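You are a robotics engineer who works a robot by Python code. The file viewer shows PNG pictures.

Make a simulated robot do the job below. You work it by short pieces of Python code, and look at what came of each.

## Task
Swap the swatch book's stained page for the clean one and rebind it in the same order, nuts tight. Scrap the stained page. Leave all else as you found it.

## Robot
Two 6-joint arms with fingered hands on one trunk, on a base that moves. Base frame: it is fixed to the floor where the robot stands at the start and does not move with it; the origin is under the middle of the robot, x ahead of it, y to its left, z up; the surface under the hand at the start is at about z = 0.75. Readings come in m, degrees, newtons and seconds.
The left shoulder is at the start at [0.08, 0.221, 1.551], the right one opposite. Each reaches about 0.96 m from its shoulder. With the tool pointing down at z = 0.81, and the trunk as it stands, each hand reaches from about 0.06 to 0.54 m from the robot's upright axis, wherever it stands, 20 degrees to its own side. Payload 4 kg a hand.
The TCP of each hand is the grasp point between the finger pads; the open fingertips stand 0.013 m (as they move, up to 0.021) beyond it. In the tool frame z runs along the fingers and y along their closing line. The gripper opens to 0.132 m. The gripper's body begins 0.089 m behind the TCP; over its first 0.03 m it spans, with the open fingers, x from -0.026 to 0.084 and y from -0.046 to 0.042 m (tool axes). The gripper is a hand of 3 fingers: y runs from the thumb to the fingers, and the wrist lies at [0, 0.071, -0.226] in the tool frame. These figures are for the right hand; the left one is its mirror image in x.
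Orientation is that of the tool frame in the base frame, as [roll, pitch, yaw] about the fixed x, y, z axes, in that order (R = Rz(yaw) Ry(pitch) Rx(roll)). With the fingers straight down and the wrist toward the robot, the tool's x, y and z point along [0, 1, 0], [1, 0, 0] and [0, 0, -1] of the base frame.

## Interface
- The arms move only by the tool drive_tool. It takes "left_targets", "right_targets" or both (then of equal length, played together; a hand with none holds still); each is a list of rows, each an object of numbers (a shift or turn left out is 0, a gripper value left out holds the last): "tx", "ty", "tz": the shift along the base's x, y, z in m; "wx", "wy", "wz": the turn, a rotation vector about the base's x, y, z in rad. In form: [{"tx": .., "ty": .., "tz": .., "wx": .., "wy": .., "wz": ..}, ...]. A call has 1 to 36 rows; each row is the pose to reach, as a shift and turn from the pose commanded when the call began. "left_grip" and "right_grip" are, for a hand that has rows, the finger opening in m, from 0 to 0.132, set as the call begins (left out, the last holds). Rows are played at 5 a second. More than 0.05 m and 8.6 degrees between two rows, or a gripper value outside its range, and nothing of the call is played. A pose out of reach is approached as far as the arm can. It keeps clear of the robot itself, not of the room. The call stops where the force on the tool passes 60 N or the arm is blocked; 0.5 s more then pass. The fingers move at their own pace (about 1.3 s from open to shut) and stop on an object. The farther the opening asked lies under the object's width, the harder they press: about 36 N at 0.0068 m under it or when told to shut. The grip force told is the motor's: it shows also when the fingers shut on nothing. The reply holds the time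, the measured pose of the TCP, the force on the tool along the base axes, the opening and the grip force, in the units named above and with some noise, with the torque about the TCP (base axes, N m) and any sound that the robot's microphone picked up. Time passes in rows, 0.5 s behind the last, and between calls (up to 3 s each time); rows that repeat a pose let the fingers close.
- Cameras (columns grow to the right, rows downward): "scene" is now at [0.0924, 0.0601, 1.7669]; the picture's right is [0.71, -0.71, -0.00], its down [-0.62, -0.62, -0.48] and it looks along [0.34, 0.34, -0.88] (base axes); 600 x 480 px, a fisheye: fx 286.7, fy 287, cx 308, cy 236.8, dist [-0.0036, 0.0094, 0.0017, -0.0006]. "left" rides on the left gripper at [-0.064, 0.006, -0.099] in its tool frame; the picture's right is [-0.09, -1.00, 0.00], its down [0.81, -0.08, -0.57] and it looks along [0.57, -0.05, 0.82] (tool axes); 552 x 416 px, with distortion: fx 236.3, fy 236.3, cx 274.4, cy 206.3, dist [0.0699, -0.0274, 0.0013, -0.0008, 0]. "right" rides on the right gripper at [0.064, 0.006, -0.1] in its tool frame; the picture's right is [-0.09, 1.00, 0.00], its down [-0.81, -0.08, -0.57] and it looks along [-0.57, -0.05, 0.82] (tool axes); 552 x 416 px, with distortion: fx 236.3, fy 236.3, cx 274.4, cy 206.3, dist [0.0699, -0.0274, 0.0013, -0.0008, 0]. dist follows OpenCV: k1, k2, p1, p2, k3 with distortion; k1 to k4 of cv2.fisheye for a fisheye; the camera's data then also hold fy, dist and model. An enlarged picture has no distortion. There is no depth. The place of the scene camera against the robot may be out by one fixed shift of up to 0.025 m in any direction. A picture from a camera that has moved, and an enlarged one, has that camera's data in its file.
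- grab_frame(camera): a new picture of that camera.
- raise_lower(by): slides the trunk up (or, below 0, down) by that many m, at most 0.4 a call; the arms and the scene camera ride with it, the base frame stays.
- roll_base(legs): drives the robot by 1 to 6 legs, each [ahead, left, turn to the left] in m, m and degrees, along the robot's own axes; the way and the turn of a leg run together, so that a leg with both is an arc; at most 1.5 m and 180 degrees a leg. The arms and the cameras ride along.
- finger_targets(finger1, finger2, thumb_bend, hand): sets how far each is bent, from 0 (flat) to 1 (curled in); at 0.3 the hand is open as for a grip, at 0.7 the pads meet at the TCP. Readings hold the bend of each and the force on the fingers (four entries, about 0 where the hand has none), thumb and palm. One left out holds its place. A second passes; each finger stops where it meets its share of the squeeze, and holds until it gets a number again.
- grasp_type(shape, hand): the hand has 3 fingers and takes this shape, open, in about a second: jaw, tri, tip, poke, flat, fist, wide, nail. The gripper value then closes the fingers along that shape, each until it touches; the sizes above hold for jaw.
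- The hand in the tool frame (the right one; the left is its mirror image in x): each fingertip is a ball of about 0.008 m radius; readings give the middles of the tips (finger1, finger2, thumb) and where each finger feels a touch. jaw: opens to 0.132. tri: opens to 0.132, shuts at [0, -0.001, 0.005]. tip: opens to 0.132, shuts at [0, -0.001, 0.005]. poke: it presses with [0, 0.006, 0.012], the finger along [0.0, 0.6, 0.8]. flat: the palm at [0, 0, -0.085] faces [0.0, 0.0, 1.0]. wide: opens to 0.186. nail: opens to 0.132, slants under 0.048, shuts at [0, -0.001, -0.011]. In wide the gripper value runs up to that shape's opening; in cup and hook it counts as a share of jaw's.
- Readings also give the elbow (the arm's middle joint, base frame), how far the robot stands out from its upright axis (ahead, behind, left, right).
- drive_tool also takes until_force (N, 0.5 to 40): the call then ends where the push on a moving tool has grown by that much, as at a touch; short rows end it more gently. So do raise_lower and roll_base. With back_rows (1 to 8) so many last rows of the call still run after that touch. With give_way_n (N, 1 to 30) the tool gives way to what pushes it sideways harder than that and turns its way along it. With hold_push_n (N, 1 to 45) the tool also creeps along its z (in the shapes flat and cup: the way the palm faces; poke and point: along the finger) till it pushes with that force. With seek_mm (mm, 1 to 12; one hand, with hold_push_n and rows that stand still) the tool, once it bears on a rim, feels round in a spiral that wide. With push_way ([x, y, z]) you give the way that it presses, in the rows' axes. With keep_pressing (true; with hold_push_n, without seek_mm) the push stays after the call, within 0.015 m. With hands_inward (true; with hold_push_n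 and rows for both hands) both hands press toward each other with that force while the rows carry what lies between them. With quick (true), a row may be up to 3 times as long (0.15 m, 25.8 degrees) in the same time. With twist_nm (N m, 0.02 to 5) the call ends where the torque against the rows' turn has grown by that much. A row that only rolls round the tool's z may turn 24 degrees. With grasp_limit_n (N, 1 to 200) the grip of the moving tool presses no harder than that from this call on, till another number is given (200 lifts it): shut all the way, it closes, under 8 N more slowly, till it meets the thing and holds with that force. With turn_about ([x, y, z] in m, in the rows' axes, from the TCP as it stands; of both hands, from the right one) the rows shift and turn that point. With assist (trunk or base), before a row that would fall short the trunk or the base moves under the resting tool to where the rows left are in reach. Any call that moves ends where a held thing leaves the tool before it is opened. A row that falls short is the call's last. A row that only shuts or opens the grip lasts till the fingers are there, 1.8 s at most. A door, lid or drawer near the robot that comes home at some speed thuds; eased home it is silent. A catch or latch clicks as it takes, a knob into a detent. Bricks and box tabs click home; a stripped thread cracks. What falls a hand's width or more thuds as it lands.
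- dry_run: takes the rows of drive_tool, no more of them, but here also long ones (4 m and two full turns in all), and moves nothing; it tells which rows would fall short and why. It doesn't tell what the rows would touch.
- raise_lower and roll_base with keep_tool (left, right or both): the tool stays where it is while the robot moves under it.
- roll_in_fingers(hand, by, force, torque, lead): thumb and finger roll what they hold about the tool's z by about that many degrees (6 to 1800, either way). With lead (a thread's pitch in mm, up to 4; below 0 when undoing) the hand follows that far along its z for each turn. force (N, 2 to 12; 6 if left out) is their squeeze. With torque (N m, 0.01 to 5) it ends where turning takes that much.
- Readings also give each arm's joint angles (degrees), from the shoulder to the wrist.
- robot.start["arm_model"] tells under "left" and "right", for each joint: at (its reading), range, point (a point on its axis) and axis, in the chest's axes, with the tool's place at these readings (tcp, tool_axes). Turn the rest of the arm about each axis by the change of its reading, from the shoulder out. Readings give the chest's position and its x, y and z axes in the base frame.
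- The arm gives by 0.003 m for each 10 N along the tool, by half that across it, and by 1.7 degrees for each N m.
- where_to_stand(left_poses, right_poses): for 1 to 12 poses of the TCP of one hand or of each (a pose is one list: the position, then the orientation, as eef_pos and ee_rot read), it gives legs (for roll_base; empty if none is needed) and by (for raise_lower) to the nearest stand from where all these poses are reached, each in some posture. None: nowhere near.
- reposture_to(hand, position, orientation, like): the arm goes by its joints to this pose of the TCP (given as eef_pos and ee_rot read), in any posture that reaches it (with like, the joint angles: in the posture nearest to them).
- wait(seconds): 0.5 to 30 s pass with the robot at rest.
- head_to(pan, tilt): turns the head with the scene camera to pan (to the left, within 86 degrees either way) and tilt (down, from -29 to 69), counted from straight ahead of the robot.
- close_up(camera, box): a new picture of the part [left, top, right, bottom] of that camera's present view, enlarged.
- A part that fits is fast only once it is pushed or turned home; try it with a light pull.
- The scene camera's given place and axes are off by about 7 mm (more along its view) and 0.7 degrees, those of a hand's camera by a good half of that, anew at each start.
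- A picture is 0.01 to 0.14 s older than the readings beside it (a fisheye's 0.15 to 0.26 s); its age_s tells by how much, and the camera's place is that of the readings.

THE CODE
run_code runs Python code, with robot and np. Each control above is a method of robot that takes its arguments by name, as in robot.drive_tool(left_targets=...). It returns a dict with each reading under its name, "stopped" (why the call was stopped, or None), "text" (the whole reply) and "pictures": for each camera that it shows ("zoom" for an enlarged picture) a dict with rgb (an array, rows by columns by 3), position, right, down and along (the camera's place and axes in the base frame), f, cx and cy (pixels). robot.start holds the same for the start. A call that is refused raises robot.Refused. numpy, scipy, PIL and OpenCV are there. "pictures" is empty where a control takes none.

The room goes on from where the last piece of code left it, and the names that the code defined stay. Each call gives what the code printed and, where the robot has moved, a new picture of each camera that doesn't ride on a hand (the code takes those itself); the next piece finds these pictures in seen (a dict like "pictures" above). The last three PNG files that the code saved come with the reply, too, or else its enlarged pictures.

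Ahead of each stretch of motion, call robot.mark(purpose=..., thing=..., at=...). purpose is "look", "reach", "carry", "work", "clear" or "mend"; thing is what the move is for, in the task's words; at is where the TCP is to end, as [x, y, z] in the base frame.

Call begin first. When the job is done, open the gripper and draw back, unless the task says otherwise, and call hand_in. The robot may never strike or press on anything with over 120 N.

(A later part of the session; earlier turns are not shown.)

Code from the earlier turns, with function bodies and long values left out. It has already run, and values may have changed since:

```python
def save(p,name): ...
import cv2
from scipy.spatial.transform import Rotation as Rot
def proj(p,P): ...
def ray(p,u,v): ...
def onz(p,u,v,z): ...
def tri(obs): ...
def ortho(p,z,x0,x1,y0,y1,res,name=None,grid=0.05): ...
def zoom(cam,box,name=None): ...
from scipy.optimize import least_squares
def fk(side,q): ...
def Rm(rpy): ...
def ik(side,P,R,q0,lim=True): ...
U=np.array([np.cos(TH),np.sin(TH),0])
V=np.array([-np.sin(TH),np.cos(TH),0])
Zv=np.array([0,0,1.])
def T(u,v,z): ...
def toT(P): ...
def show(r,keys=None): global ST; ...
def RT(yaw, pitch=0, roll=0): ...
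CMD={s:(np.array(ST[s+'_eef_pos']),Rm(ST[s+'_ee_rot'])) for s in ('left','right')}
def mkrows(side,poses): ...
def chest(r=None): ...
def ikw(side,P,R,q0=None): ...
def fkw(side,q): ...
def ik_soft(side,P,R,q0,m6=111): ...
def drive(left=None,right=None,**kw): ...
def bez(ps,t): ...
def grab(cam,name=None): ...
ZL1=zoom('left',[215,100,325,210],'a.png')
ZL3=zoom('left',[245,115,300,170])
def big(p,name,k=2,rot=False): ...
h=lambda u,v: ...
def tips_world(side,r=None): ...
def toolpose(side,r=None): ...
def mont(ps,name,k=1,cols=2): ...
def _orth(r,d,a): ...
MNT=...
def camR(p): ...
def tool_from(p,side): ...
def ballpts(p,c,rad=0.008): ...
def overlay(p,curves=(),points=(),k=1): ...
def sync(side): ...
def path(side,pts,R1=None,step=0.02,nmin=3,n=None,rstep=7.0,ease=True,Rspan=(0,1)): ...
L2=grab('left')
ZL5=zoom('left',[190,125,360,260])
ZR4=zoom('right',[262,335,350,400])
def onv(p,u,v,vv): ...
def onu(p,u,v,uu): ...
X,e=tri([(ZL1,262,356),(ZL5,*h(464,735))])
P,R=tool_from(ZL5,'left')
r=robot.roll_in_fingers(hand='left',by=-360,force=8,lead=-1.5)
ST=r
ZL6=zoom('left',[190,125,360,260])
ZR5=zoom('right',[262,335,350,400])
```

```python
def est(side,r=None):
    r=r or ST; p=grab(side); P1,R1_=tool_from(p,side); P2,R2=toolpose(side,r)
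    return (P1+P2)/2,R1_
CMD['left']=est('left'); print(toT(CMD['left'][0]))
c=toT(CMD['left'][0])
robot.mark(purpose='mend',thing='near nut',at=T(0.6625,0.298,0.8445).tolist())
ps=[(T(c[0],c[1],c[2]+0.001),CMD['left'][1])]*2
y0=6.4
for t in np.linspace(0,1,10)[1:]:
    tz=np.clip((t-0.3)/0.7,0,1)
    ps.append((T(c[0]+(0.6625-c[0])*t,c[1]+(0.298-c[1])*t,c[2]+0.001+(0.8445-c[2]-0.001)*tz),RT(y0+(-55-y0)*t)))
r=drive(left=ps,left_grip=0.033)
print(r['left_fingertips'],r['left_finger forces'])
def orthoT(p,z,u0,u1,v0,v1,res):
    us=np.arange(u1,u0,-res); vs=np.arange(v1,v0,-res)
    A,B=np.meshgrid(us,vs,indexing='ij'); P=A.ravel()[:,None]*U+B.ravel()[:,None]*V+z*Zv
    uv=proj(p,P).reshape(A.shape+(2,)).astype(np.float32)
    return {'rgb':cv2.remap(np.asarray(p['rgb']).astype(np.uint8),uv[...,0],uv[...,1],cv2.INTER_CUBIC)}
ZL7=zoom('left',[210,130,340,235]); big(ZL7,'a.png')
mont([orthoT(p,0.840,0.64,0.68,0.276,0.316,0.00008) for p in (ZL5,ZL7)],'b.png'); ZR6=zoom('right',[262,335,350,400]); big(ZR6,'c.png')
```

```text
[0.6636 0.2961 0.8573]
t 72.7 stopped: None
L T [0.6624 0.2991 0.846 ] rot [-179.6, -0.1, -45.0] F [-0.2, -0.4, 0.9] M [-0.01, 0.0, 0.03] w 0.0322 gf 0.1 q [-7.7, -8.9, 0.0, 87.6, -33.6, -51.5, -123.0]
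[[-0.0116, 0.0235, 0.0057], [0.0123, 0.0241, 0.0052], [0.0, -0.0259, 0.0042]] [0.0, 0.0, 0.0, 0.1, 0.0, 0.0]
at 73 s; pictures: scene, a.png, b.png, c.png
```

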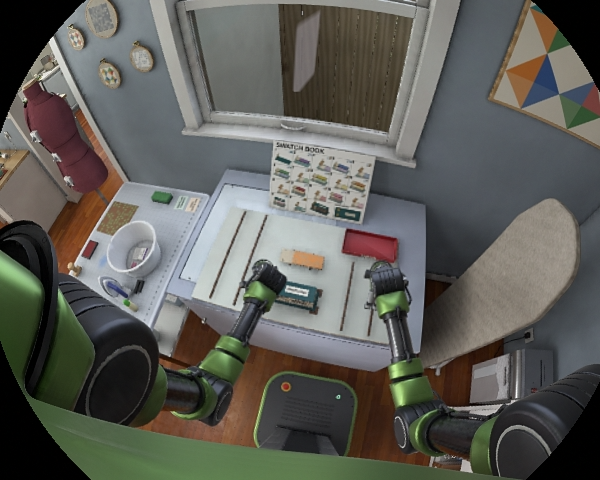

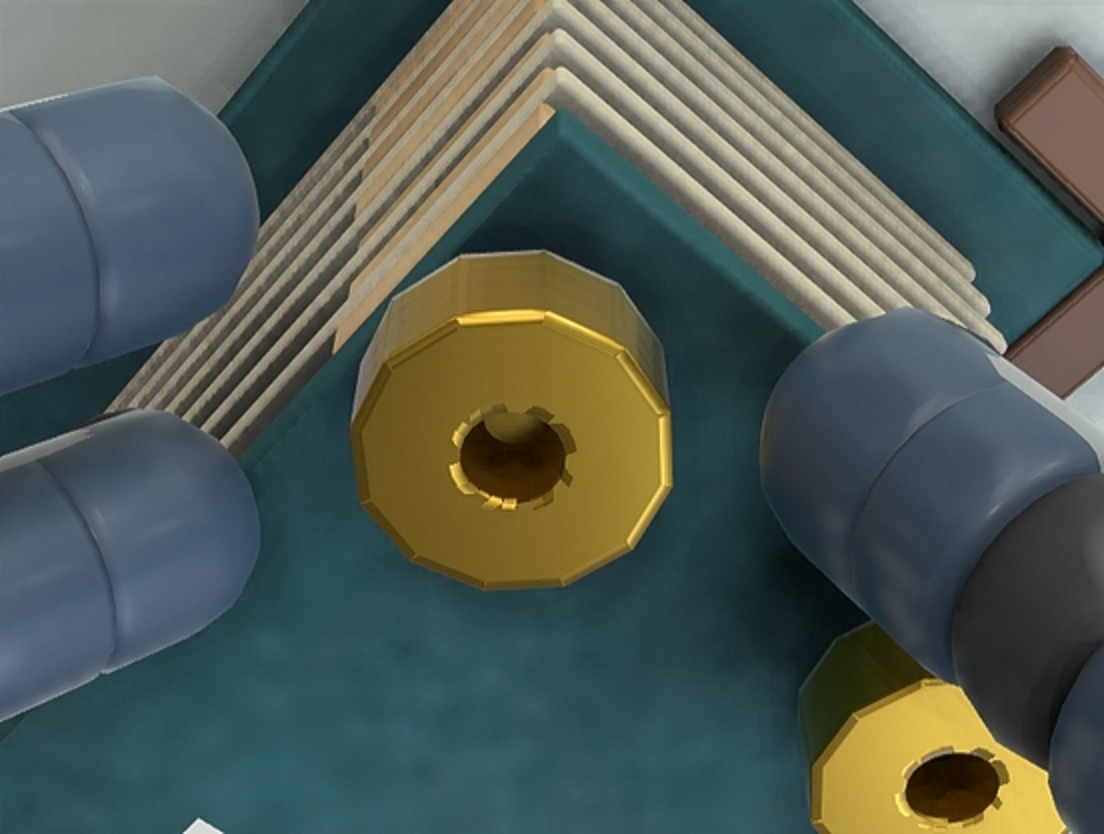

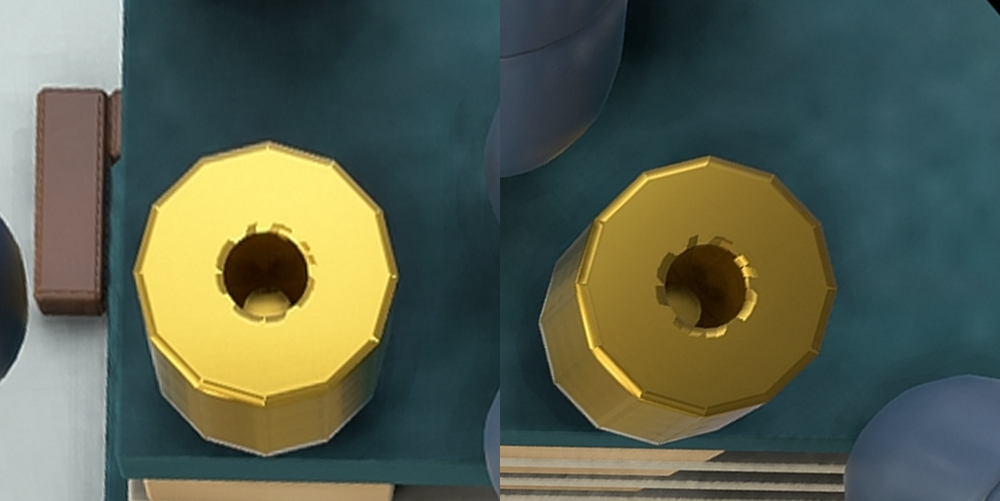

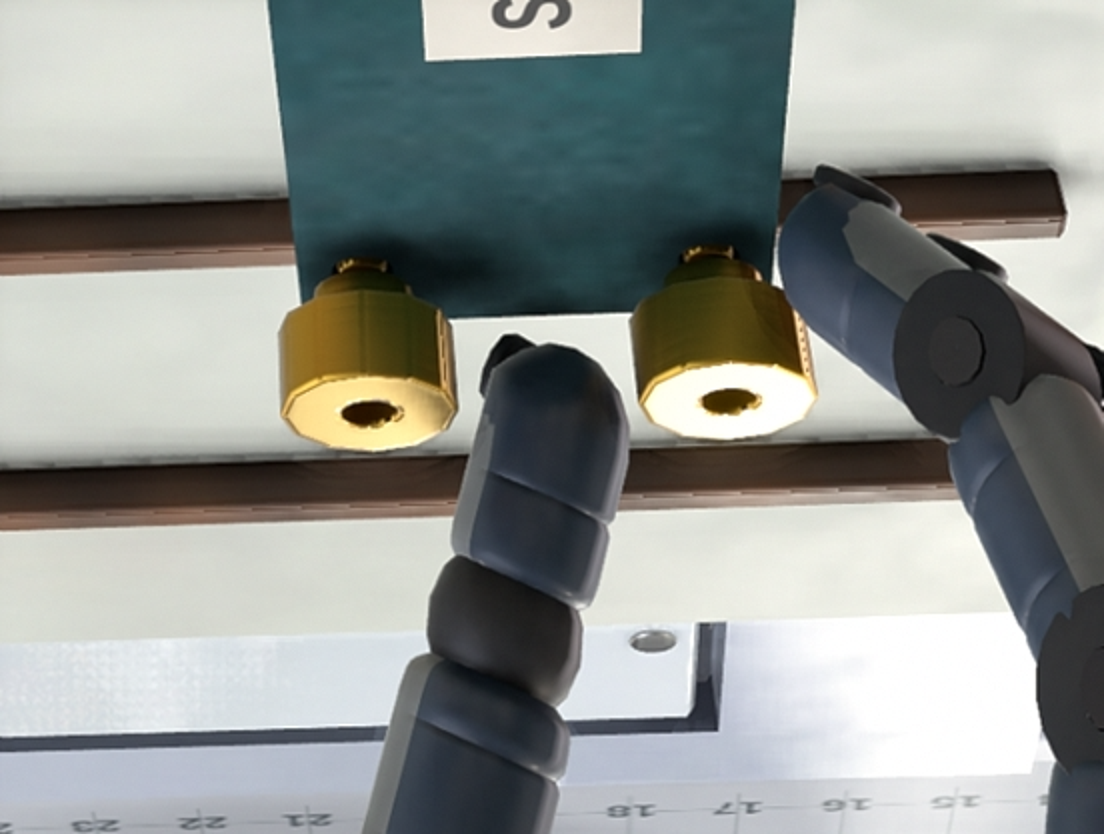

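```python
def hold(side,n): return [CMD[side]]*n
def fing(r,side):
    print('  tips',r[side+'_fingertips'],'ff',r[side+'_finger forces'],'touch',r.get(side+'_touch'),'meanF',r.get(side+'_mean force'),{k:v for k,v in r.items() if 'sound' in k or 'heard' in k})
robot.mark(purpose='work',thing='near nut',at=T(0.6625,0.298,0.8445).tolist())
r=drive(left=hold('left',3),left_grip=0.0,grasp_limit_n=20); fing(r,'left')
ZL8=zoom('left',[210,130,340,235]); big(ZL8,'a.png')
print(r['text'][-600:])
```

```text
t 75.1 stopped: None
L T [0.6613 0.2972 0.8433] rot [-179.7, -0.1, -45.2] F [-0.9, -0.1, -0.1] M [-0.02, 0.04, -0.1] w 0.012 gf 19.8 q [-7.6, -8.9, 0.0, 87.5, -33.5, -51.4, -123.2]
  tips [[-0.0112, 0.009, 0.0041], [0.0122, 0.0117, 0.0052], [-0.0001, -0.0164, 0.0031]] ff [9.2, 10.8, 0.0, 0.0, 17.6, 0.1] touch [[-0.0067, 0.0064, 0.0051], [0.009, 0.0075, 0.0054], [-0.0007, -0.0103, 0.0023]] meanF [0.15, 0.51, 0.05] {}
inger forces: [0.0, 0.0, 0.0, 0.0, 0.0, 0.0]
right_fingertips: [[0.011, 0.0498, 0.0039], [-0.0117, 0.0499, 0.005], [0.0002, -0.0523, 0.0043]]
right_joint angles: [-17.2, -5.3, 0.0, 94.0, -14.8, -50.9, -156.7]
right_elbow: [0.3246, -0.0901, 1.1715]
left joints allow a turn about the tool's z of: [30.0, -130.0]
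trunk travel left (down, up): [-0.804, 0.036]
robot x, y, heading: [0.2031, 0.1096, 10.4]
stands out: [0.558, 0.29, 0.302, 0.31]
chest position: [0.2042, 0.1112, 1.5508]
chest axes: [[0.9831, 0.1828, -0.0016], [-0.1828, 0.9831, -0.0003], [0.0015, 0.0006, 1.0]]
head pan, tilt: [12.0, 58.0]
at 75 s; pictures: scene, a.png
```

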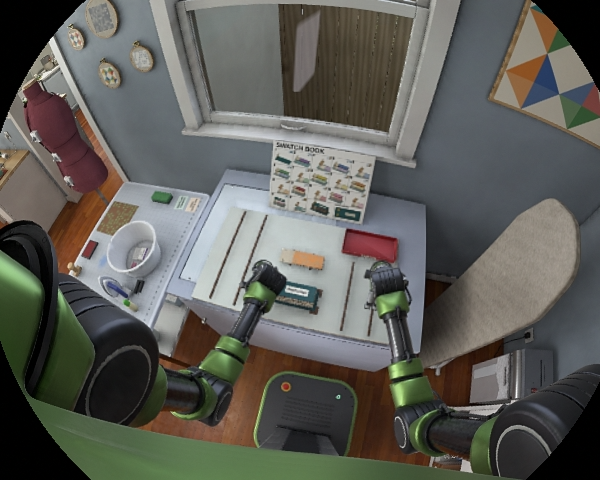

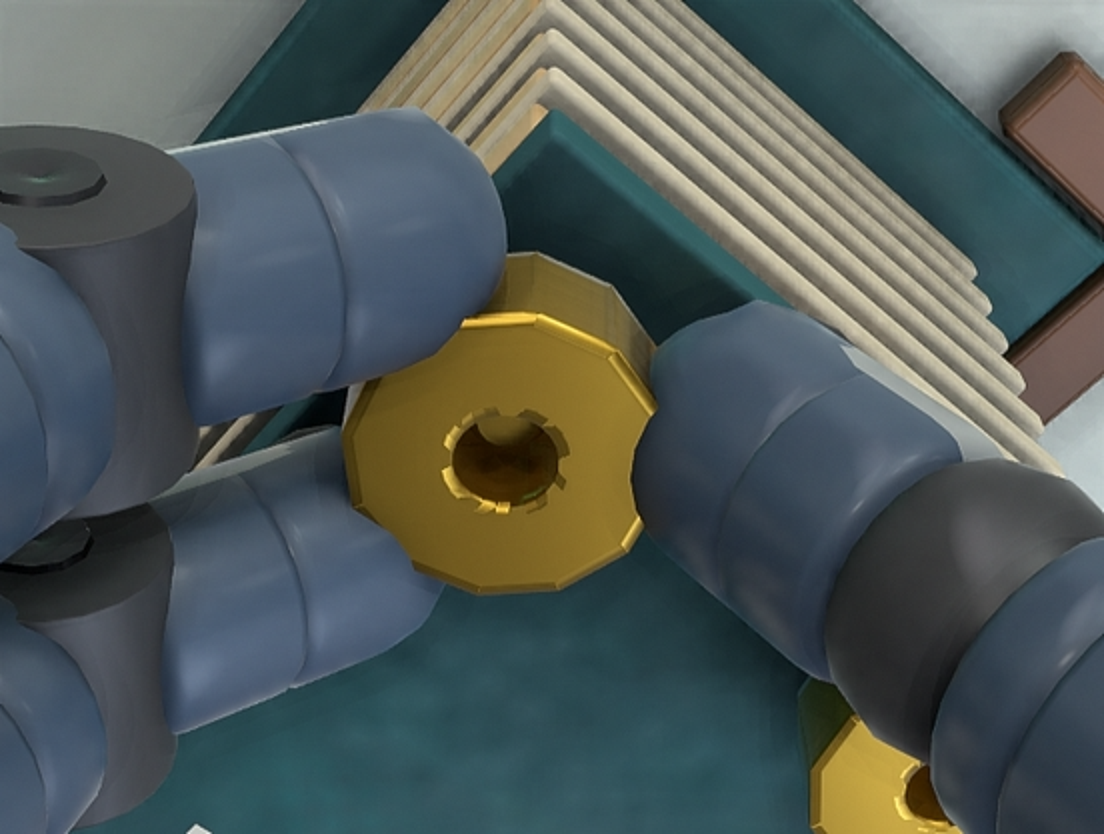

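```python
c=toT(CMD['left'][0])
def turn(y0,y1,dz=0.0,step=8.0):
    c=toT(CMD['left'][0]); n=int(np.ceil(abs(y1-y0)/step))
    return [(T(c[0],c[1],c[2]+dz*t),RT(y0+(y1-y0)*t)) for t in np.linspace(0,1,n+1)[1:]]
r=drive(left=turn(-55,-45,0,4)); fing(r,'left')
Za=zoom('left',[210,130,340,235])
r=drive(left=turn(-45,-30,0,4)); fing(r,'left')
Zb_=zoom('left',[210,130,340,235])
mont([ZL8,Za,Zb_],'a.png')
```

```text
t 76.5 stopped: None
L T [0.6613 0.2972 0.8445] rot [180.0, 0.0, -34.9] F [-1.6, 3.3, 0.0] M [-0.03, 0.04, -0.09] w 0.012 gf 19.5 q [-9.1, -7.3, 0.0, 86.1, -37.5, -58.5, -112.1]
  tips [[-0.0118, 0.0084, 0.0036], [0.0124, 0.0125, 0.0047], [-0.0001, -0.0164, 0.0031]] ff [10.7, 11.8, 0.0, 0.0, 18.0, 0.1] touch [[-0.0072, 0.0063, 0.0038], [0.009, 0.0083, 0.0047], [0.0019, -0.0096, 0.003]] meanF None {}
t 77.8 stopped: None
L T [0.662  0.2994 0.8437] rot [-180.0, -0.1, -20.0] F [-1.7, 0.9, 0.8] M [-0.06, -0.02, -0.16] w 0.0123 gf 20.1 q [-10.4, -4.9, 0.0, 83.9, -40.4, -68.4, -98.4]
  tips [[-0.0108, 0.005, 0.0029], [0.0129, 0.0134, 0.0051], [-0.0003, -0.0152, 0.0032]] ff [10.8, 13.8, 0.0, 0.1, 16.8, 0.0] touch [[-0.006, 0.0049, 0.0041], [0.0079, 0.0089, 0.0046], [0.0006, -0.0093, 0.0033]] meanF None {}
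at 78 s; pictures: scene, a.png
```

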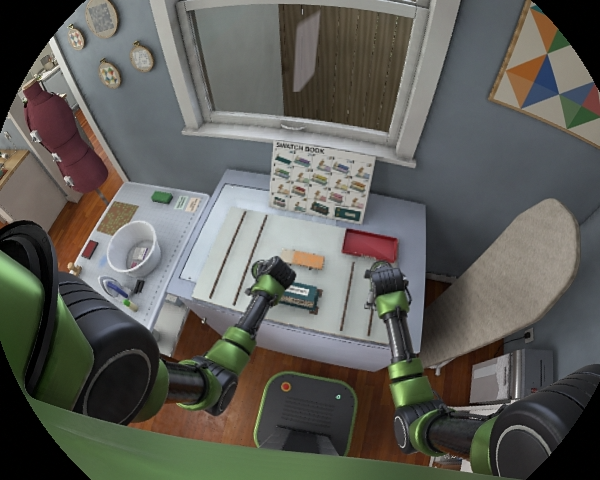

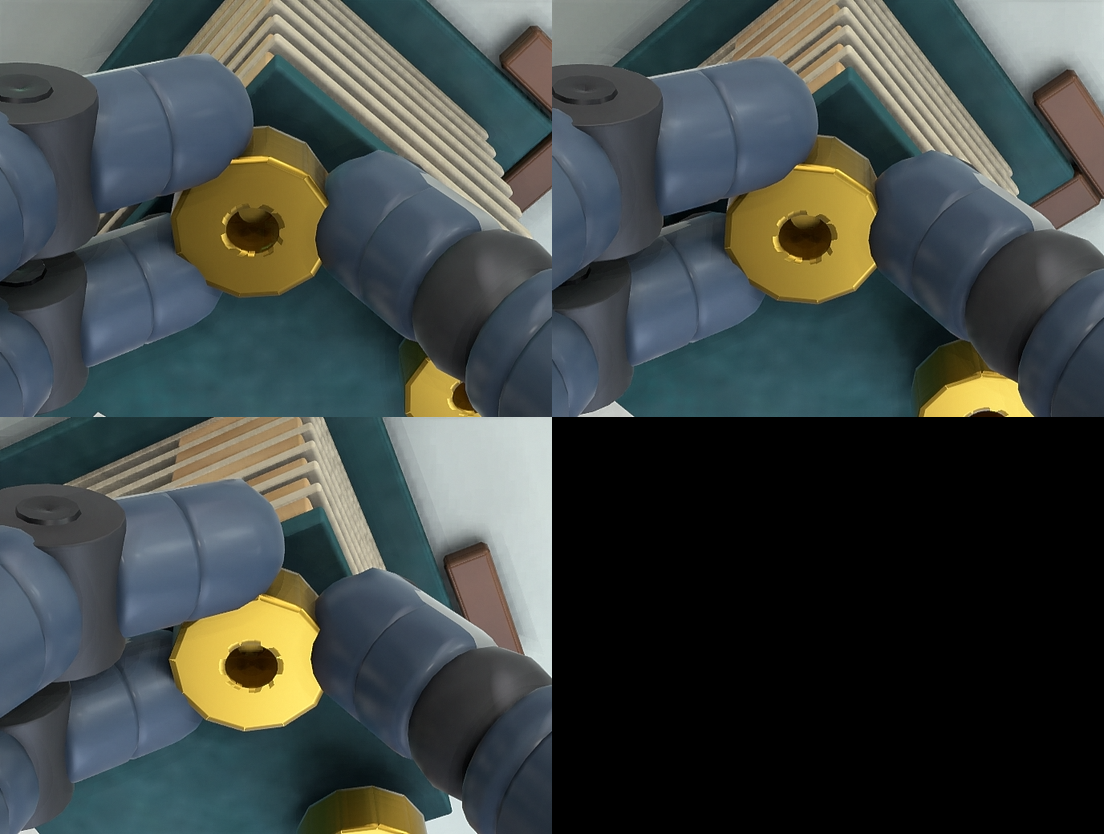

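```python
mont([orthoT(p,0.840,0.645,0.675,0.283,0.313,0.00008) for p in (ZL7,ZL8,Za,Zb_)],'a.png',cols=2); ZR7=zoom('right',[262,335,350,400]); big(ZR7,'b.png')
```

```text
at 78 s; pictures: a.png, b.png
```

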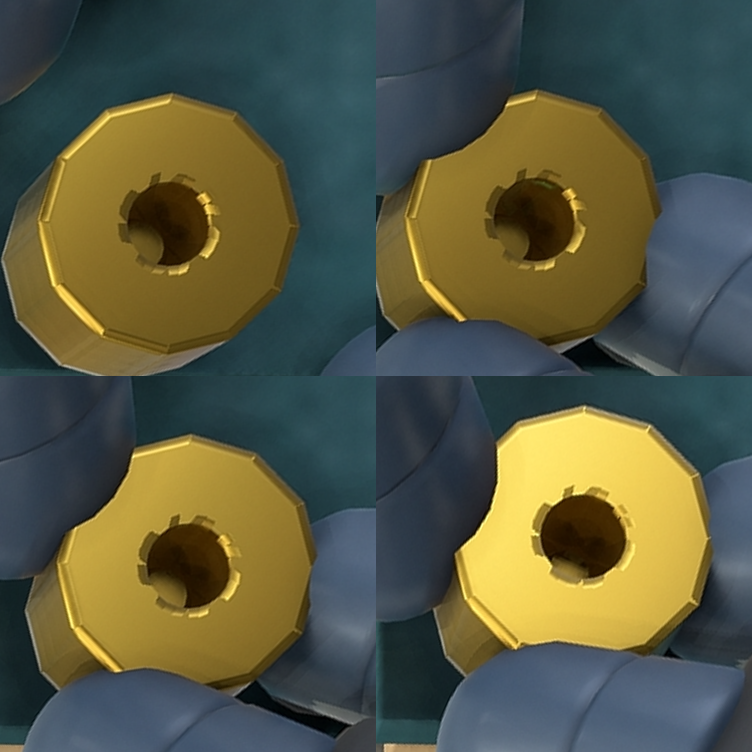

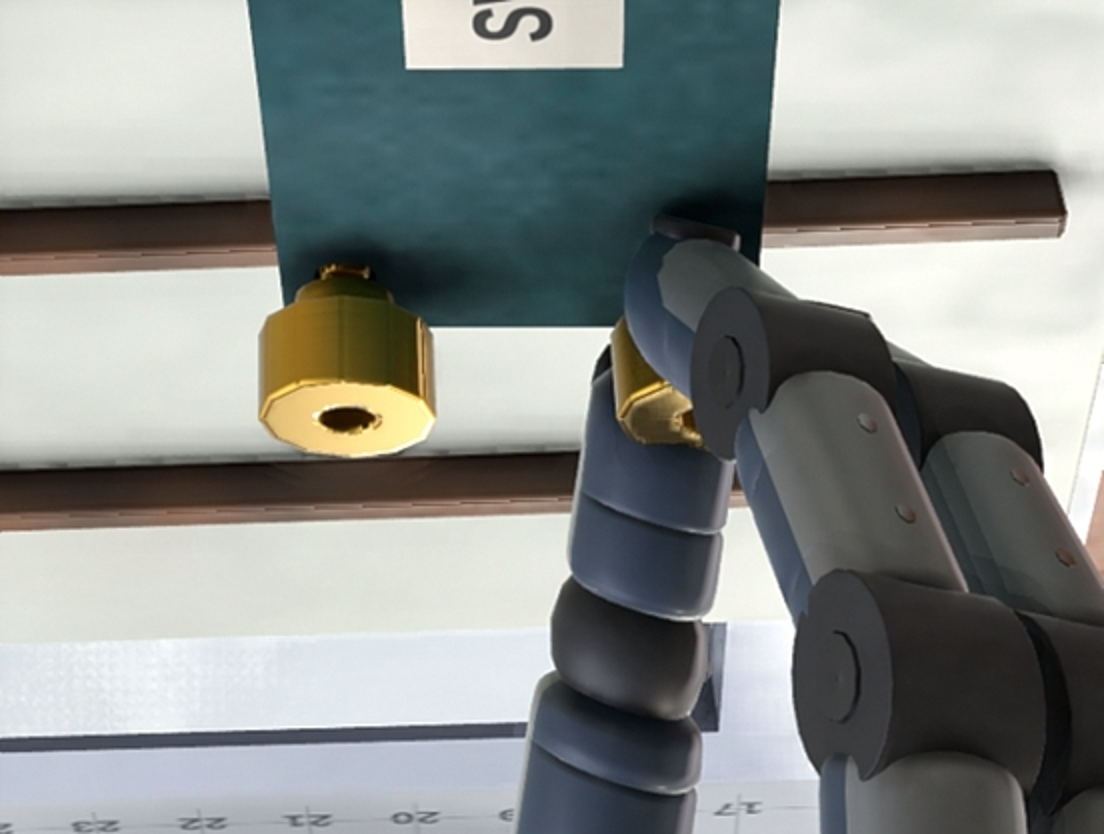

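```python
r=drive(left=hold('left',1)+turn(-30,-58,-0.0015,10),left_grip=0.028)
Zc_=zoom('left',[210,130,340,235])
r=drive(left=hold('left',3),left_grip=0.0,grasp_limit_n=200); fing(r,'left')
Za=zoom('left',[210,130,340,235])
r=drive(left=turn(-58,-30,0,7)); fing(r,'left')
Zb_=zoom('left',[210,130,340,235])
mont([Zc_,Za,Zb_],'a.png');mont([orthoT(p,0.840,0.645,0.675,0.283,0.313,0.00008) for p in (Zc_,Za,Zb_)],'b.png',cols=3)
```

```text
t 81.0 stopped: None
L T [0.6633 0.2967 0.8432] rot [-179.6, 0.0, -48.0] F [0.5, -0.1, 1.0] M [0.03, -0.06, 0.01] w 0.0269 gf 0.1 q [-7.3, -9.0, 0.0, 87.4, -32.2, -49.6, -126.3]
t 82.4 stopped: None
L T [0.6632 0.2989 0.8419] rot [-179.8, 0.2, -48.0] F [0.2, 3.2, -0.3] M [-0.01, 0.02, 0.02] w 0.017 gf 19.5 q [-7.3, -8.9, 0.0, 87.2, -32.2, -49.6, -126.4]
  tips [[-0.0127, 0.0123, 0.0045], [0.0115, 0.0138, 0.0029], [-0.0003, -0.0157, 0.0028]] ff [6.3, 0.4, 0.0, 0.0, 9.0, 0.1] touch [[-0.0069, 0.008, 0.0051], [0.0069, 0.0074, 0.0035], [-0.0008, -0.0089, 0.0032]] meanF [-0.1, 0.26, 0.79] {}
t 83.7 stopped: None
L T [0.6623 0.2979 0.8413] rot [180.0, 0.2, -20.2] F [0.9, 4.5, -0.1] M [-0.01, 0.0, 0.02] w 0.0173 gf 35.6 q [-10.5, -4.8, 0.0, 83.2, -40.6, -68.2, -98.0]
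  tips [[-0.0123, 0.0099, 0.004], [0.0121, 0.011, 0.0015], [-0.0002, -0.0138, 0.0015]] ff [18.1, 13.9, 0.0, 0.0, 30.5, 0.0] touch [[-0.0081, 0.0076, 0.004], [0.0093, 0.0075, 0.0026], [-0.0007, -0.0084, 0.0019]] meanF None {}
at 84 s; pictures: scene, a.png, b.png
```

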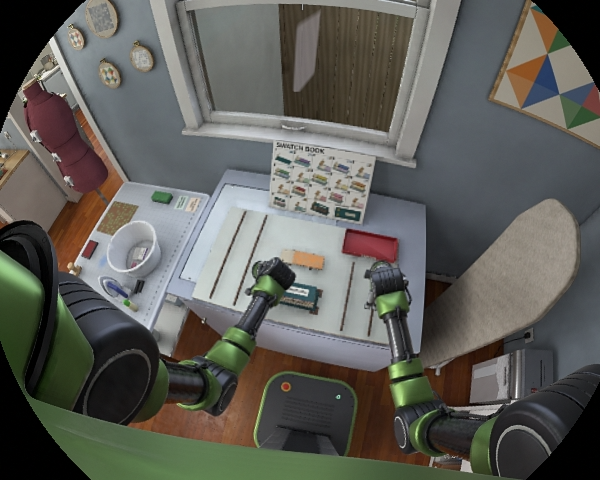

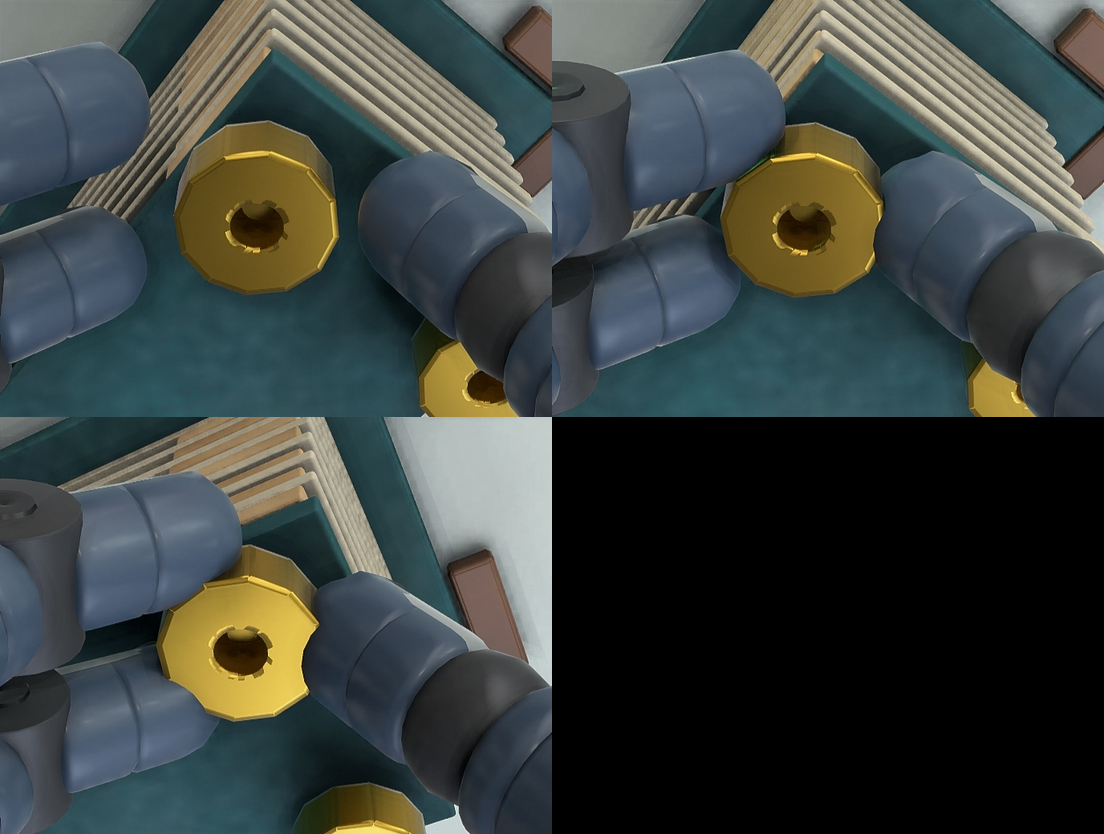

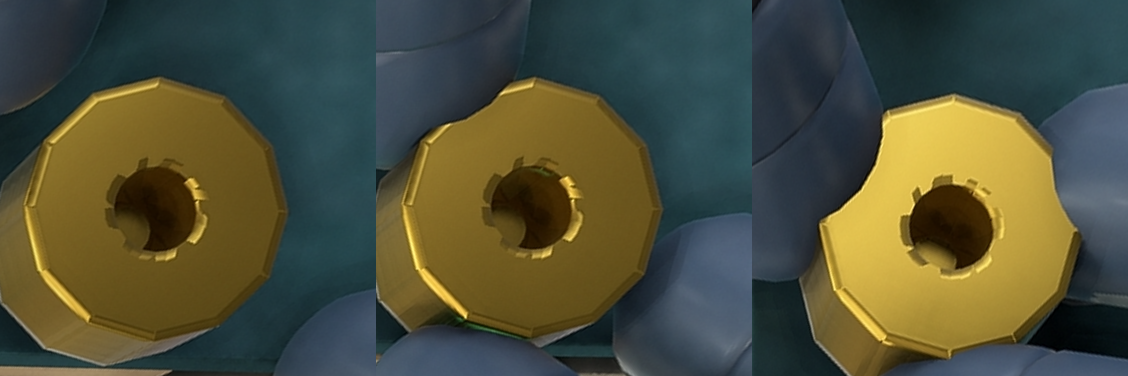

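```python
def shift(side,du=0,dv=0,dz=0): 
    P,R=CMD[side]; return (P+T(du,dv,dz),R)
def turn2(y0,y1,start,step=20.0):
    n=int(np.ceil(abs(y1-y0)/step)); return [(start.copy(),RT(y0+(y1-y0)*t)) for t in np.linspace(0,1,n+1)[1:]]
P=CMD['left'][0]+T(0,0.001,0.0003)
r=drive(left=[(P,RT(-30))]+turn2(-30,24,P,18),grasp_limit_n=15); fing(r,'left')
zs=[]
for i in range(2):
    P=CMD['left'][0]+T(0,0,0.0003)
    r=drive(left=[(P,RT(24))]+turn2(24,-60,P,21),left_grip=0.028)
    zs.append(zoom('left',[210,130,340,235])); ZR8=zoom('right',[262,335,350,400])
    r=drive(left=[(P,RT(-60))]*2+turn2(-60,24,P,21),left_grip=0.0,grasp_limit_n=12); fing(r,'left')
    zs.append(zoom('left',[210,130,340,235]))
mont(zs,'a.png');mont([orthoT(p,0.840,0.645,0.675,0.283,0.313,0.00008) for p in zs],'b.png',cols=2); big(ZR8,'c.png')
```

```text
t 85.1 stopped: None
L T [0.6618 0.2978 0.8414] rot [180.0, -0.1, 34.1] F [-1.4, 0.6, -0.7] M [0.01, 0.01, -0.02] w 0.0171 gf 15.4 q [-9.4, 5.2, 0.0, 72.0, -33.3, -99.7, -56.0]
  tips [[-0.0114, 0.011, 0.0036], [0.0122, 0.0121, 0.0031], [0.0004, -0.0146, 0.0027]] ff [9.2, 5.3, 0.0, 0.1, 11.4, 0.0] touch [[-0.0069, 0.0069, 0.0043], [0.0081, 0.0086, 0.0027], [-0.001, -0.0094, 0.0035]] meanF None {}
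t 87.3 stopped: None
L T [0.661  0.3018 0.841 ] rot [-179.9, 0.3, -49.8] F [-3.3, 5.3, -0.2] M [0.06, 0.02, 0.15] w 0.0276 gf 0.1 q [-6.5, -9.3, 0.0, 87.5, -31.1, -48.4, -129.1]
t 89.6 stopped: stopped in row 6 (left hand): the held thing left the tool; the commanded pose is now the measured one
L T [0.6588 0.2989 0.8445] rot [179.4, -0.3, 17.3] F [-3.4, -1.6, 0.8] M [0.0, -0.02, 0.0] w 0.0082 gf 12.0 q [-10.6, 1.4, 0.0, 76.9, -37.4, -91.4, -69.1]
  tips [[-0.0122, -0.0033, 0.0011], [0.012, 0.0044, 0.0026], [0.0005, -0.0073, -0.0002]] ff [0.1, 1.9, 0.0, 0.0, 0.0, 0.1] touch [None, [0.0161, 0.0052, 0.0087], None] meanF None {}
t 91.2 stopped: None
L T [0.6603 0.2983 0.8438] rot [-180.0, 0.2, -50.1] F [0.3, 0.0, -0.2] M [0.0, -0.02, -0.01] w 0.0284 gf 0.1 q [-6.7, -9.5, 0.0, 88.2, -30.4, -48.7, -129.8]
t 93.8 stopped: None
L T [0.6608 0.2964 0.8444] rot [-179.8, -0.3, 34.3] F [3.2, -0.7, 1.0] M [-0.01, -0.04, -0.02] w 0.0123 gf 12.6 q [-9.8, 4.8, 0.0, 72.9, -33.3, -100.4, -55.8]
  tips [[-0.0116, 0.0072, 0.0049], [0.0124, 0.0118, 0.0047], [0.0008, -0.0193, 0.0032]] ff [5.2, 8.9, 0.1, 0.1, 8.7, 0.0] touch [[-0.0069, 0.0046, 0.0053], [0.009, 0.0067, 0.0056], [-0.0001, -0.011, 0.0034]] meanF None {}
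at 94 s; pictures: scene, a.png, b.png, c.png
```

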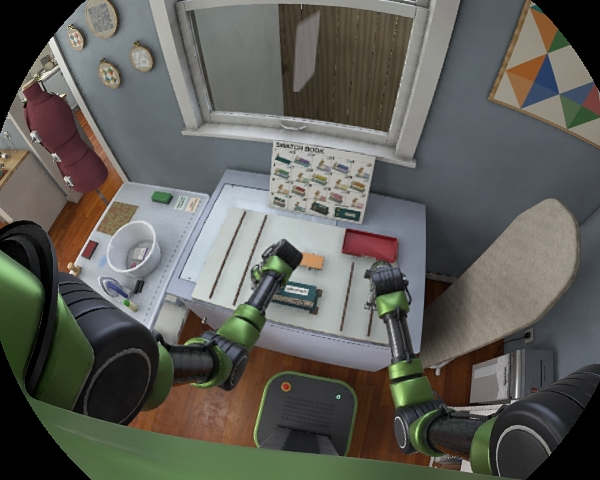

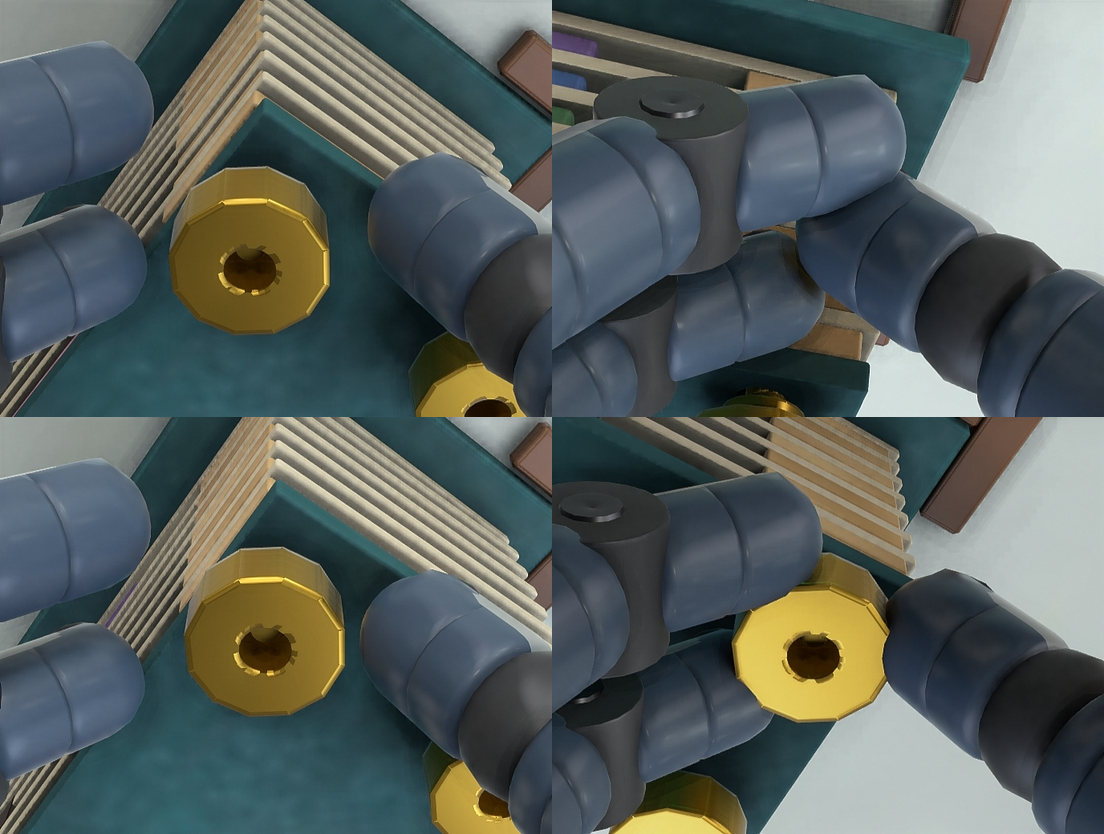

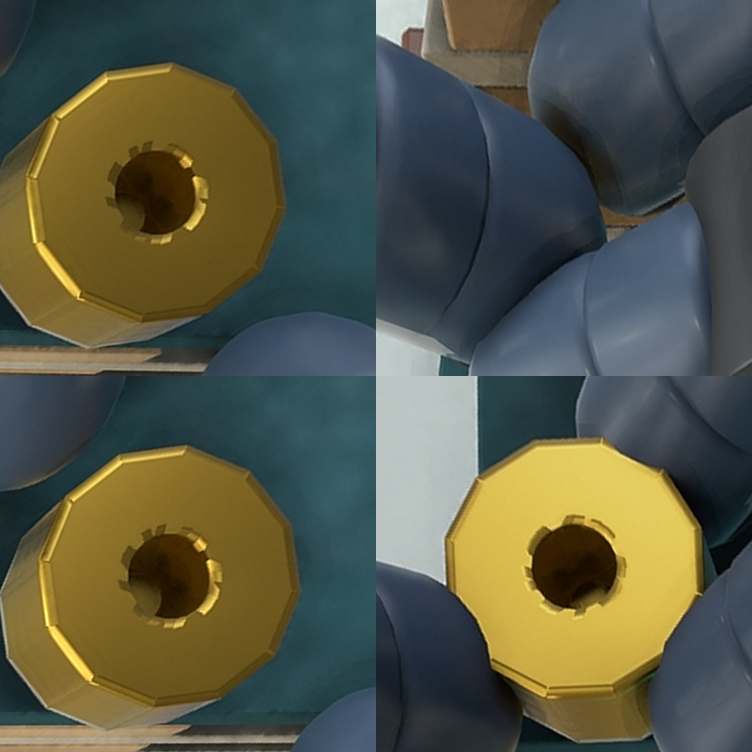

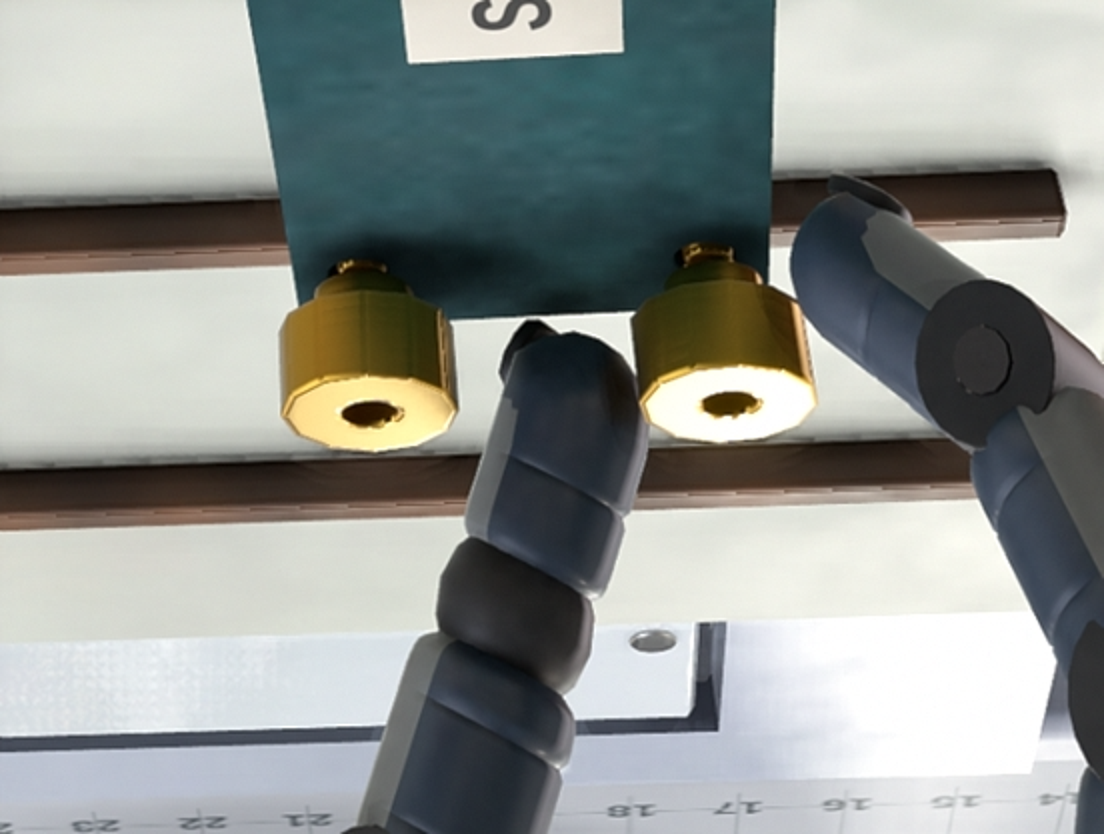

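```python
COR={'left':(np.zeros(3),np.zeros(3)),'right':(np.zeros(3),np.zeros(3))}   # mount corrections: shift, turn (tool axes)
def incam(p,side,pose=None,cor=None):
    """camera dict with corrected mount; pose=(P,R) of the tool (default: the tool frame itself)"""
    dt,dw=cor or COR[side]; P,R=pose or (np.zeros(3),np.eye(3))
    Rc=R@Rot.from_rotvec(dw).as_matrix()@MNT[side][1]; q=dict(p); q['position']=P+R@(MNT[side][0]+dt); q['right'],q['down'],q['along']=Rc.T; return q
def fitcirc(ts):
    ts=np.array(ts)[:,:2]; s_=least_squares(lambda x:np.r_[np.linalg.norm(ts-x[:2],axis=1)-x[2],0.5*(x[2]-0.0098)],[0,0,0.01]); return s_.x
obs=[(ZL8,(253,230),[[-0.0067,0.0064],[0.009,0.0075],[-0.0007,-0.0103]],0.0025),(Zb_,(241,236),[[-0.0081,0.0076],[0.0093,0.0075],[-0.0007,-0.0084]],0.0),(zs[3],(261,240),[[-0.0069,0.0046],[0.009,0.0067],[-0.0001,-0.011]],0.0015),(Za,(252,228),[[-0.0069,0.008],[0.0069,0.0074],[-0.0008,-0.0089]],0.001)]
for p,uv,ts,z in obs:
    c=fitcirc(ts); q=incam(p,'left'); d=ray(q,*uv); X=q['position']+d*(z-q['position'][2])/d[2]; print(c,X,c[:2]-X[:2])
ZR9=zoom('right',[245,232,355,400]); big(ZR9,'a.png'); zoom('scene',[258,262,328,332],'b.png')
```

```text
[ 0.0016 -0.      0.0105] [-0.0039  0.003   0.0025] [ 0.0055 -0.003 ]
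[0.0006 0.0019 0.0103] [-0.0044  0.0045  0.    ] [ 0.0049 -0.0026]
[ 0.0019 -0.0008  0.0103] [-0.0031  0.0019  0.0015] [ 0.005  -0.0028]
[-0.0003  0.0008  0.0097] [-0.005   0.0032  0.001 ] [ 0.0047 -0.0024]
at 94 s; pictures: a.png, b.png
```

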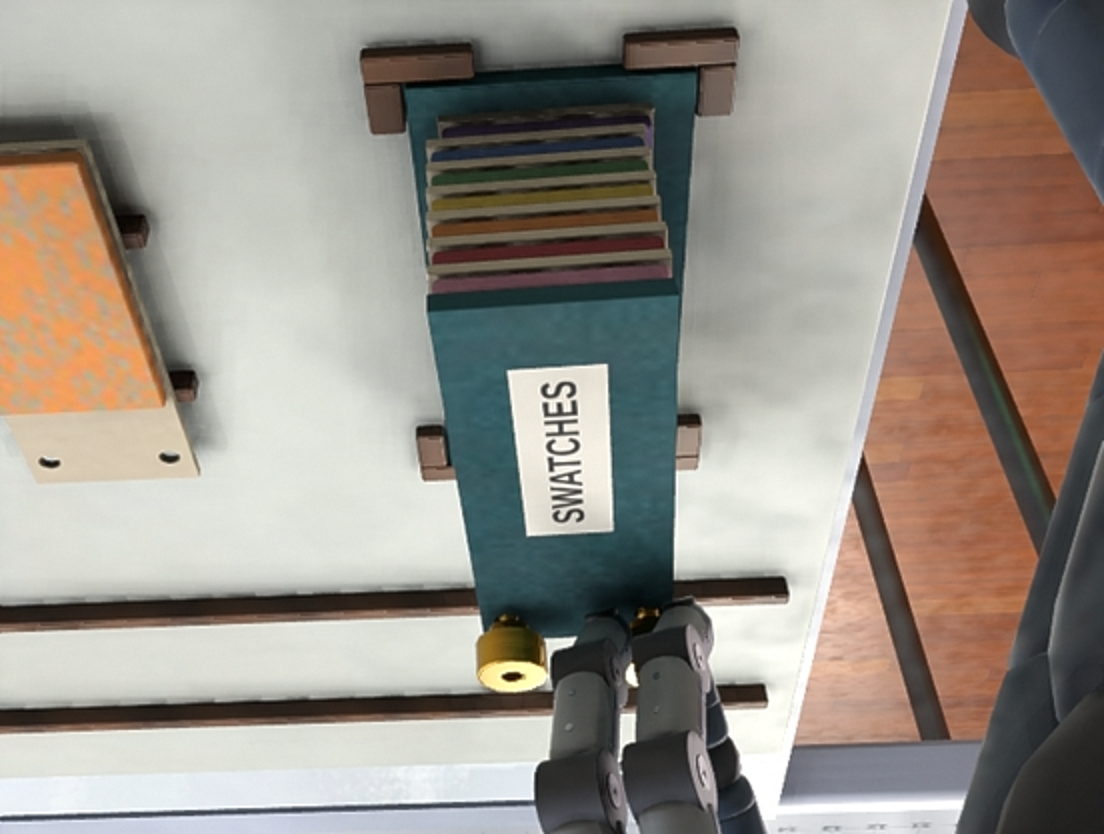

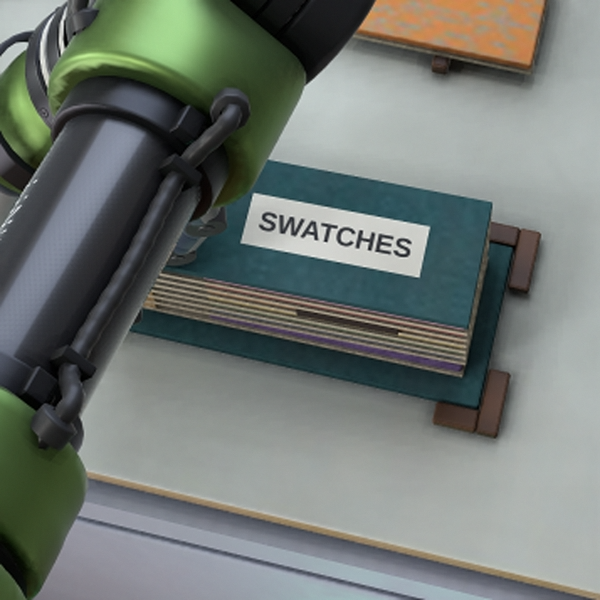

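```python
from scipy.ndimage import map_coordinates, gaussian_filter
COR['left']=(np.array([0.005,-0.0027,0.0]),np.zeros(3))
def sample(p,P,sig=0.7):
    uv=proj(p,P.reshape(-1,3)); im=p['rgb'].astype(float)
    return np.stack([map_coordinates(gaussian_filter(im[...,k],sig),[uv[:,1],uv[:,0]],order=1,mode='nearest') for k in range(3)],-1).reshape(P.shape[:-1]+(3,))
def nutfit(p,z=0.002,c0=(0.0,0.0),side='left',half=100,dbg=False):
    q=incam(p,side); c=np.array(c0,float)
    # coarse: dark hole inside a yellow ring
    g=np.arange(-0.008,0.0081,0.0004); best=None; th=np.linspace(0,2*np.pi,24,endpoint=False)
    G=np.stack(np.meshgrid(g+c[0],g+c[1],indexing='ij'),-1).reshape(-1,2)
    def ring(r): 
        P=np.concatenate([G[:,None,:]+r*np.stack([np.cos(th),np.sin(th)],-1)[None],np.full((len(G),24,1),z)],-1); return sample(q,P)
    a=ring(0.0048);b=ring(0.0022);o=ring(0.0085)
    yel=lambda s:(s[...,0]+s[...,1])/2-s[...,2]
    sc=(np.percentile(yel(a),15,axis=1)+np.percentile(yel(o),25,axis=1)-1.5*yel(b).mean(1)); c=G[np.argmax(sc)]
    for it in range(2):
        th=np.radians(np.linspace(-half,half,100)); rr=np.arange(0.008,0.0128,0.00004)
        P=np.stack([c[0]+np.outer(np.cos(th),rr),c[1]+np.outer(np.sin(th),rr),np.full((len(th),len(rr)),z)],-1)
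        s_=sample(q,P); y=s_[...,0]-s_[...,2]; gy=-np.gradient(gaussian_filter(y,(0,2)),axis=1); k=gy.argmax(1)
        E=P[np.arange(len(th)),k,:2]
        def res(x):
            d=E-x[:2]; a_=np.arctan2(d[:,1],d[:,0]); ph=(a_-x[3])%(np.pi/6)-np.pi/12
            return (np.linalg.norm(d,axis=1)*np.cos(ph)-x[2])*1e3
        fits=[least_squares(res,[c[0],c[1],0.0102,p0],loss='cauchy',f_scale=0.08,x_scale=[1e-3,1e-3,1e-3,0.3]) for p0 in np.radians([0,10,20])]
        f=min(fits,key=lambda f:f.cost); c=f.x[:2]
    return dict(c=c,r=f.x[2],ph=np.degrees(f.x[3])%30,mad=np.median(np.abs(f.fun)),q=q,z=z)
for nm,p in (('ZL5',ZL5),('ZL7',ZL7),('ZL8',ZL8),('Zc_',Zc_),('zs0',zs[0]),('zs2',zs[2]),('zs3',zs[3])):
    f=nutfit(p); print(nm,f['c']*1e3,round(f['r']*1e3,3),round(f['ph'],1),round(f['mad'],3),toT(tool_from(p,'left')[0]))
```

```text
ZL5 [-1.1648  1.3254] 9.79 1.5 0.011 [0.6614 0.2987 0.8468]
ZL7 [ 0.5611 -0.0011] 9.847 6.1 0.012 [0.6609 0.2986 0.8446]
ZL8 [0.8447 0.4082] 9.928 5.9 0.021 [0.662  0.2992 0.843 ]
Zc_ [ 0.2488 -0.0414] 9.994 3.0 0.011 [0.6623 0.2989 0.8442]
zs0 [6.7948 0.3121] 10.156 7.2 0.011 [0.6614 0.3034 0.8417]
zs2 [ 1.1337 -1.1773] 9.874 7.2 0.011 [0.6611 0.2985 0.8453]
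zs3 [ 2.0392 -0.7094] 9.892 6.3 0.031 [0.6599 0.2992 0.8452]
at 94 s; pictures: none, as the robot has not moved
```

```python
NB=[210,130,340,235]
def nut3(p,z=0.002,c0=(0,0)):
    f=nutfit(p,z,c0); q=f['q']; X=q['position']+(np.r_[f['c'],z]-q['position'])*0.010/f['r']; return X,f
def yawT(R): return (np.degrees(np.arctan2(R[1,0],R[0,0]))-10+180)%360-180
def rolls(P,y0,y1,step):
    n=int(np.ceil(abs(y1-y0)/step)); s=np.linspace(0,1,n+1)[1:]; s=0.6*s+0.4*(3*s**2-2*s**3)
    return [(P.copy(),RT(y0+(y1-y0)*t)) for t in s]
NUT_AT=np.array([0.0,0.0005,0.0015]); LOG=[]
def brief(r,side='left'): return np.linalg.norm(r[side+'_wrist_force'])
def quiet(f,*a,**k):
    import io,contextlib
    with contextlib.redirect_stdout(io.StringIO()): return f(*a,**k)
def stroke(ya,yb,grip=10,dz=0.0,ret=16,fwd=13,opening=0.028,**kw):
    """open and swing back to ya, centre on the nut, shut and turn to yb"""
    P,R=CMD['left']; y=yawT(R)
    r=quiet(drive,left=[(P,R)]+rolls(P,y,ya,ret),left_grip=opening)
    p=zoom('left',NB); X,f=nut3(p); P,R=CMD['left']; W=toT(P+R@X)
    print('free: nut tool',X*1e3,'world',W,'ph %.1f mad %.3f F %.1f'%(f['ph'],f['mad'],brief(r)),r['stopped'])
    LOG.append((W,p))
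    if r['stopped'] or brief(r)>2.8 or f['mad']>0.06 or np.abs(X-NUT_AT).max()>0.0035: return False
    P=P+R@(X-NUT_AT)
    r=quiet(drive,left=[(P,R)]*2+rolls(P+[0,0,dz],ya,yb,fwd),left_grip=0.0,grasp_limit_n=grip,**kw)
    p=zoom('left',NB); X,f=nut3(p)
    print('   held: nut tool',X*1e3,'ph %.1f'%f['ph'],'F',r['left_wrist_force'],'Mz',r['left_ft_torque'][2],'w',r['left_grip_width'],'gf',r['left_finger_force'],r['stopped'],'t',r['t'])
    return not r['stopped'] and np.abs(X-NUT_AT).max()<0.004
for i in range(3):
    if not stroke(-48,28): break
ZR9=zoom('right',[262,335,350,400]); big(ZR9,'a.png'); mont([l[1] for l in LOG[-4:]],'b.png')
```

```text
free: nut tool [ 0.5692 -1.7811  1.8714] world [0.6605 0.2997 0.8429] ph 24.7 mad 0.013 F 0.5 None
   held: nut tool [ 2.4381 -0.6109  2.1534] ph 4.7 F [0.2, -3.5, 0.6] Mz -0.06 w 0.0137 gf 10.0 None t 98.7
free: nut tool [ 2.1311 -0.5219  1.997 ] world [0.6627 0.2988 0.8424] ph 19.7 mad 0.010 F 0.6 None
   held: nut tool [-1.312  -0.0471  1.5523] ph 15.1 F [2.1, 2.8, 0.8] Mz -0.01 w 0.0118 gf 8.8 None t 103.2
free: nut tool [-1.6249  2.2437  1.2912] world [0.6603 0.2988 0.8426] ph 28.9 mad 0.010 F 0.9 None
   held: nut tool [1.7436 0.5439 1.1886] ph 21.0 F [-1.7, -0.7, 0.9] Mz 0.0 w 0.0096 gf 10.5 None t 108.2
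at 108 s; pictures: scene, a.png, b.png
```

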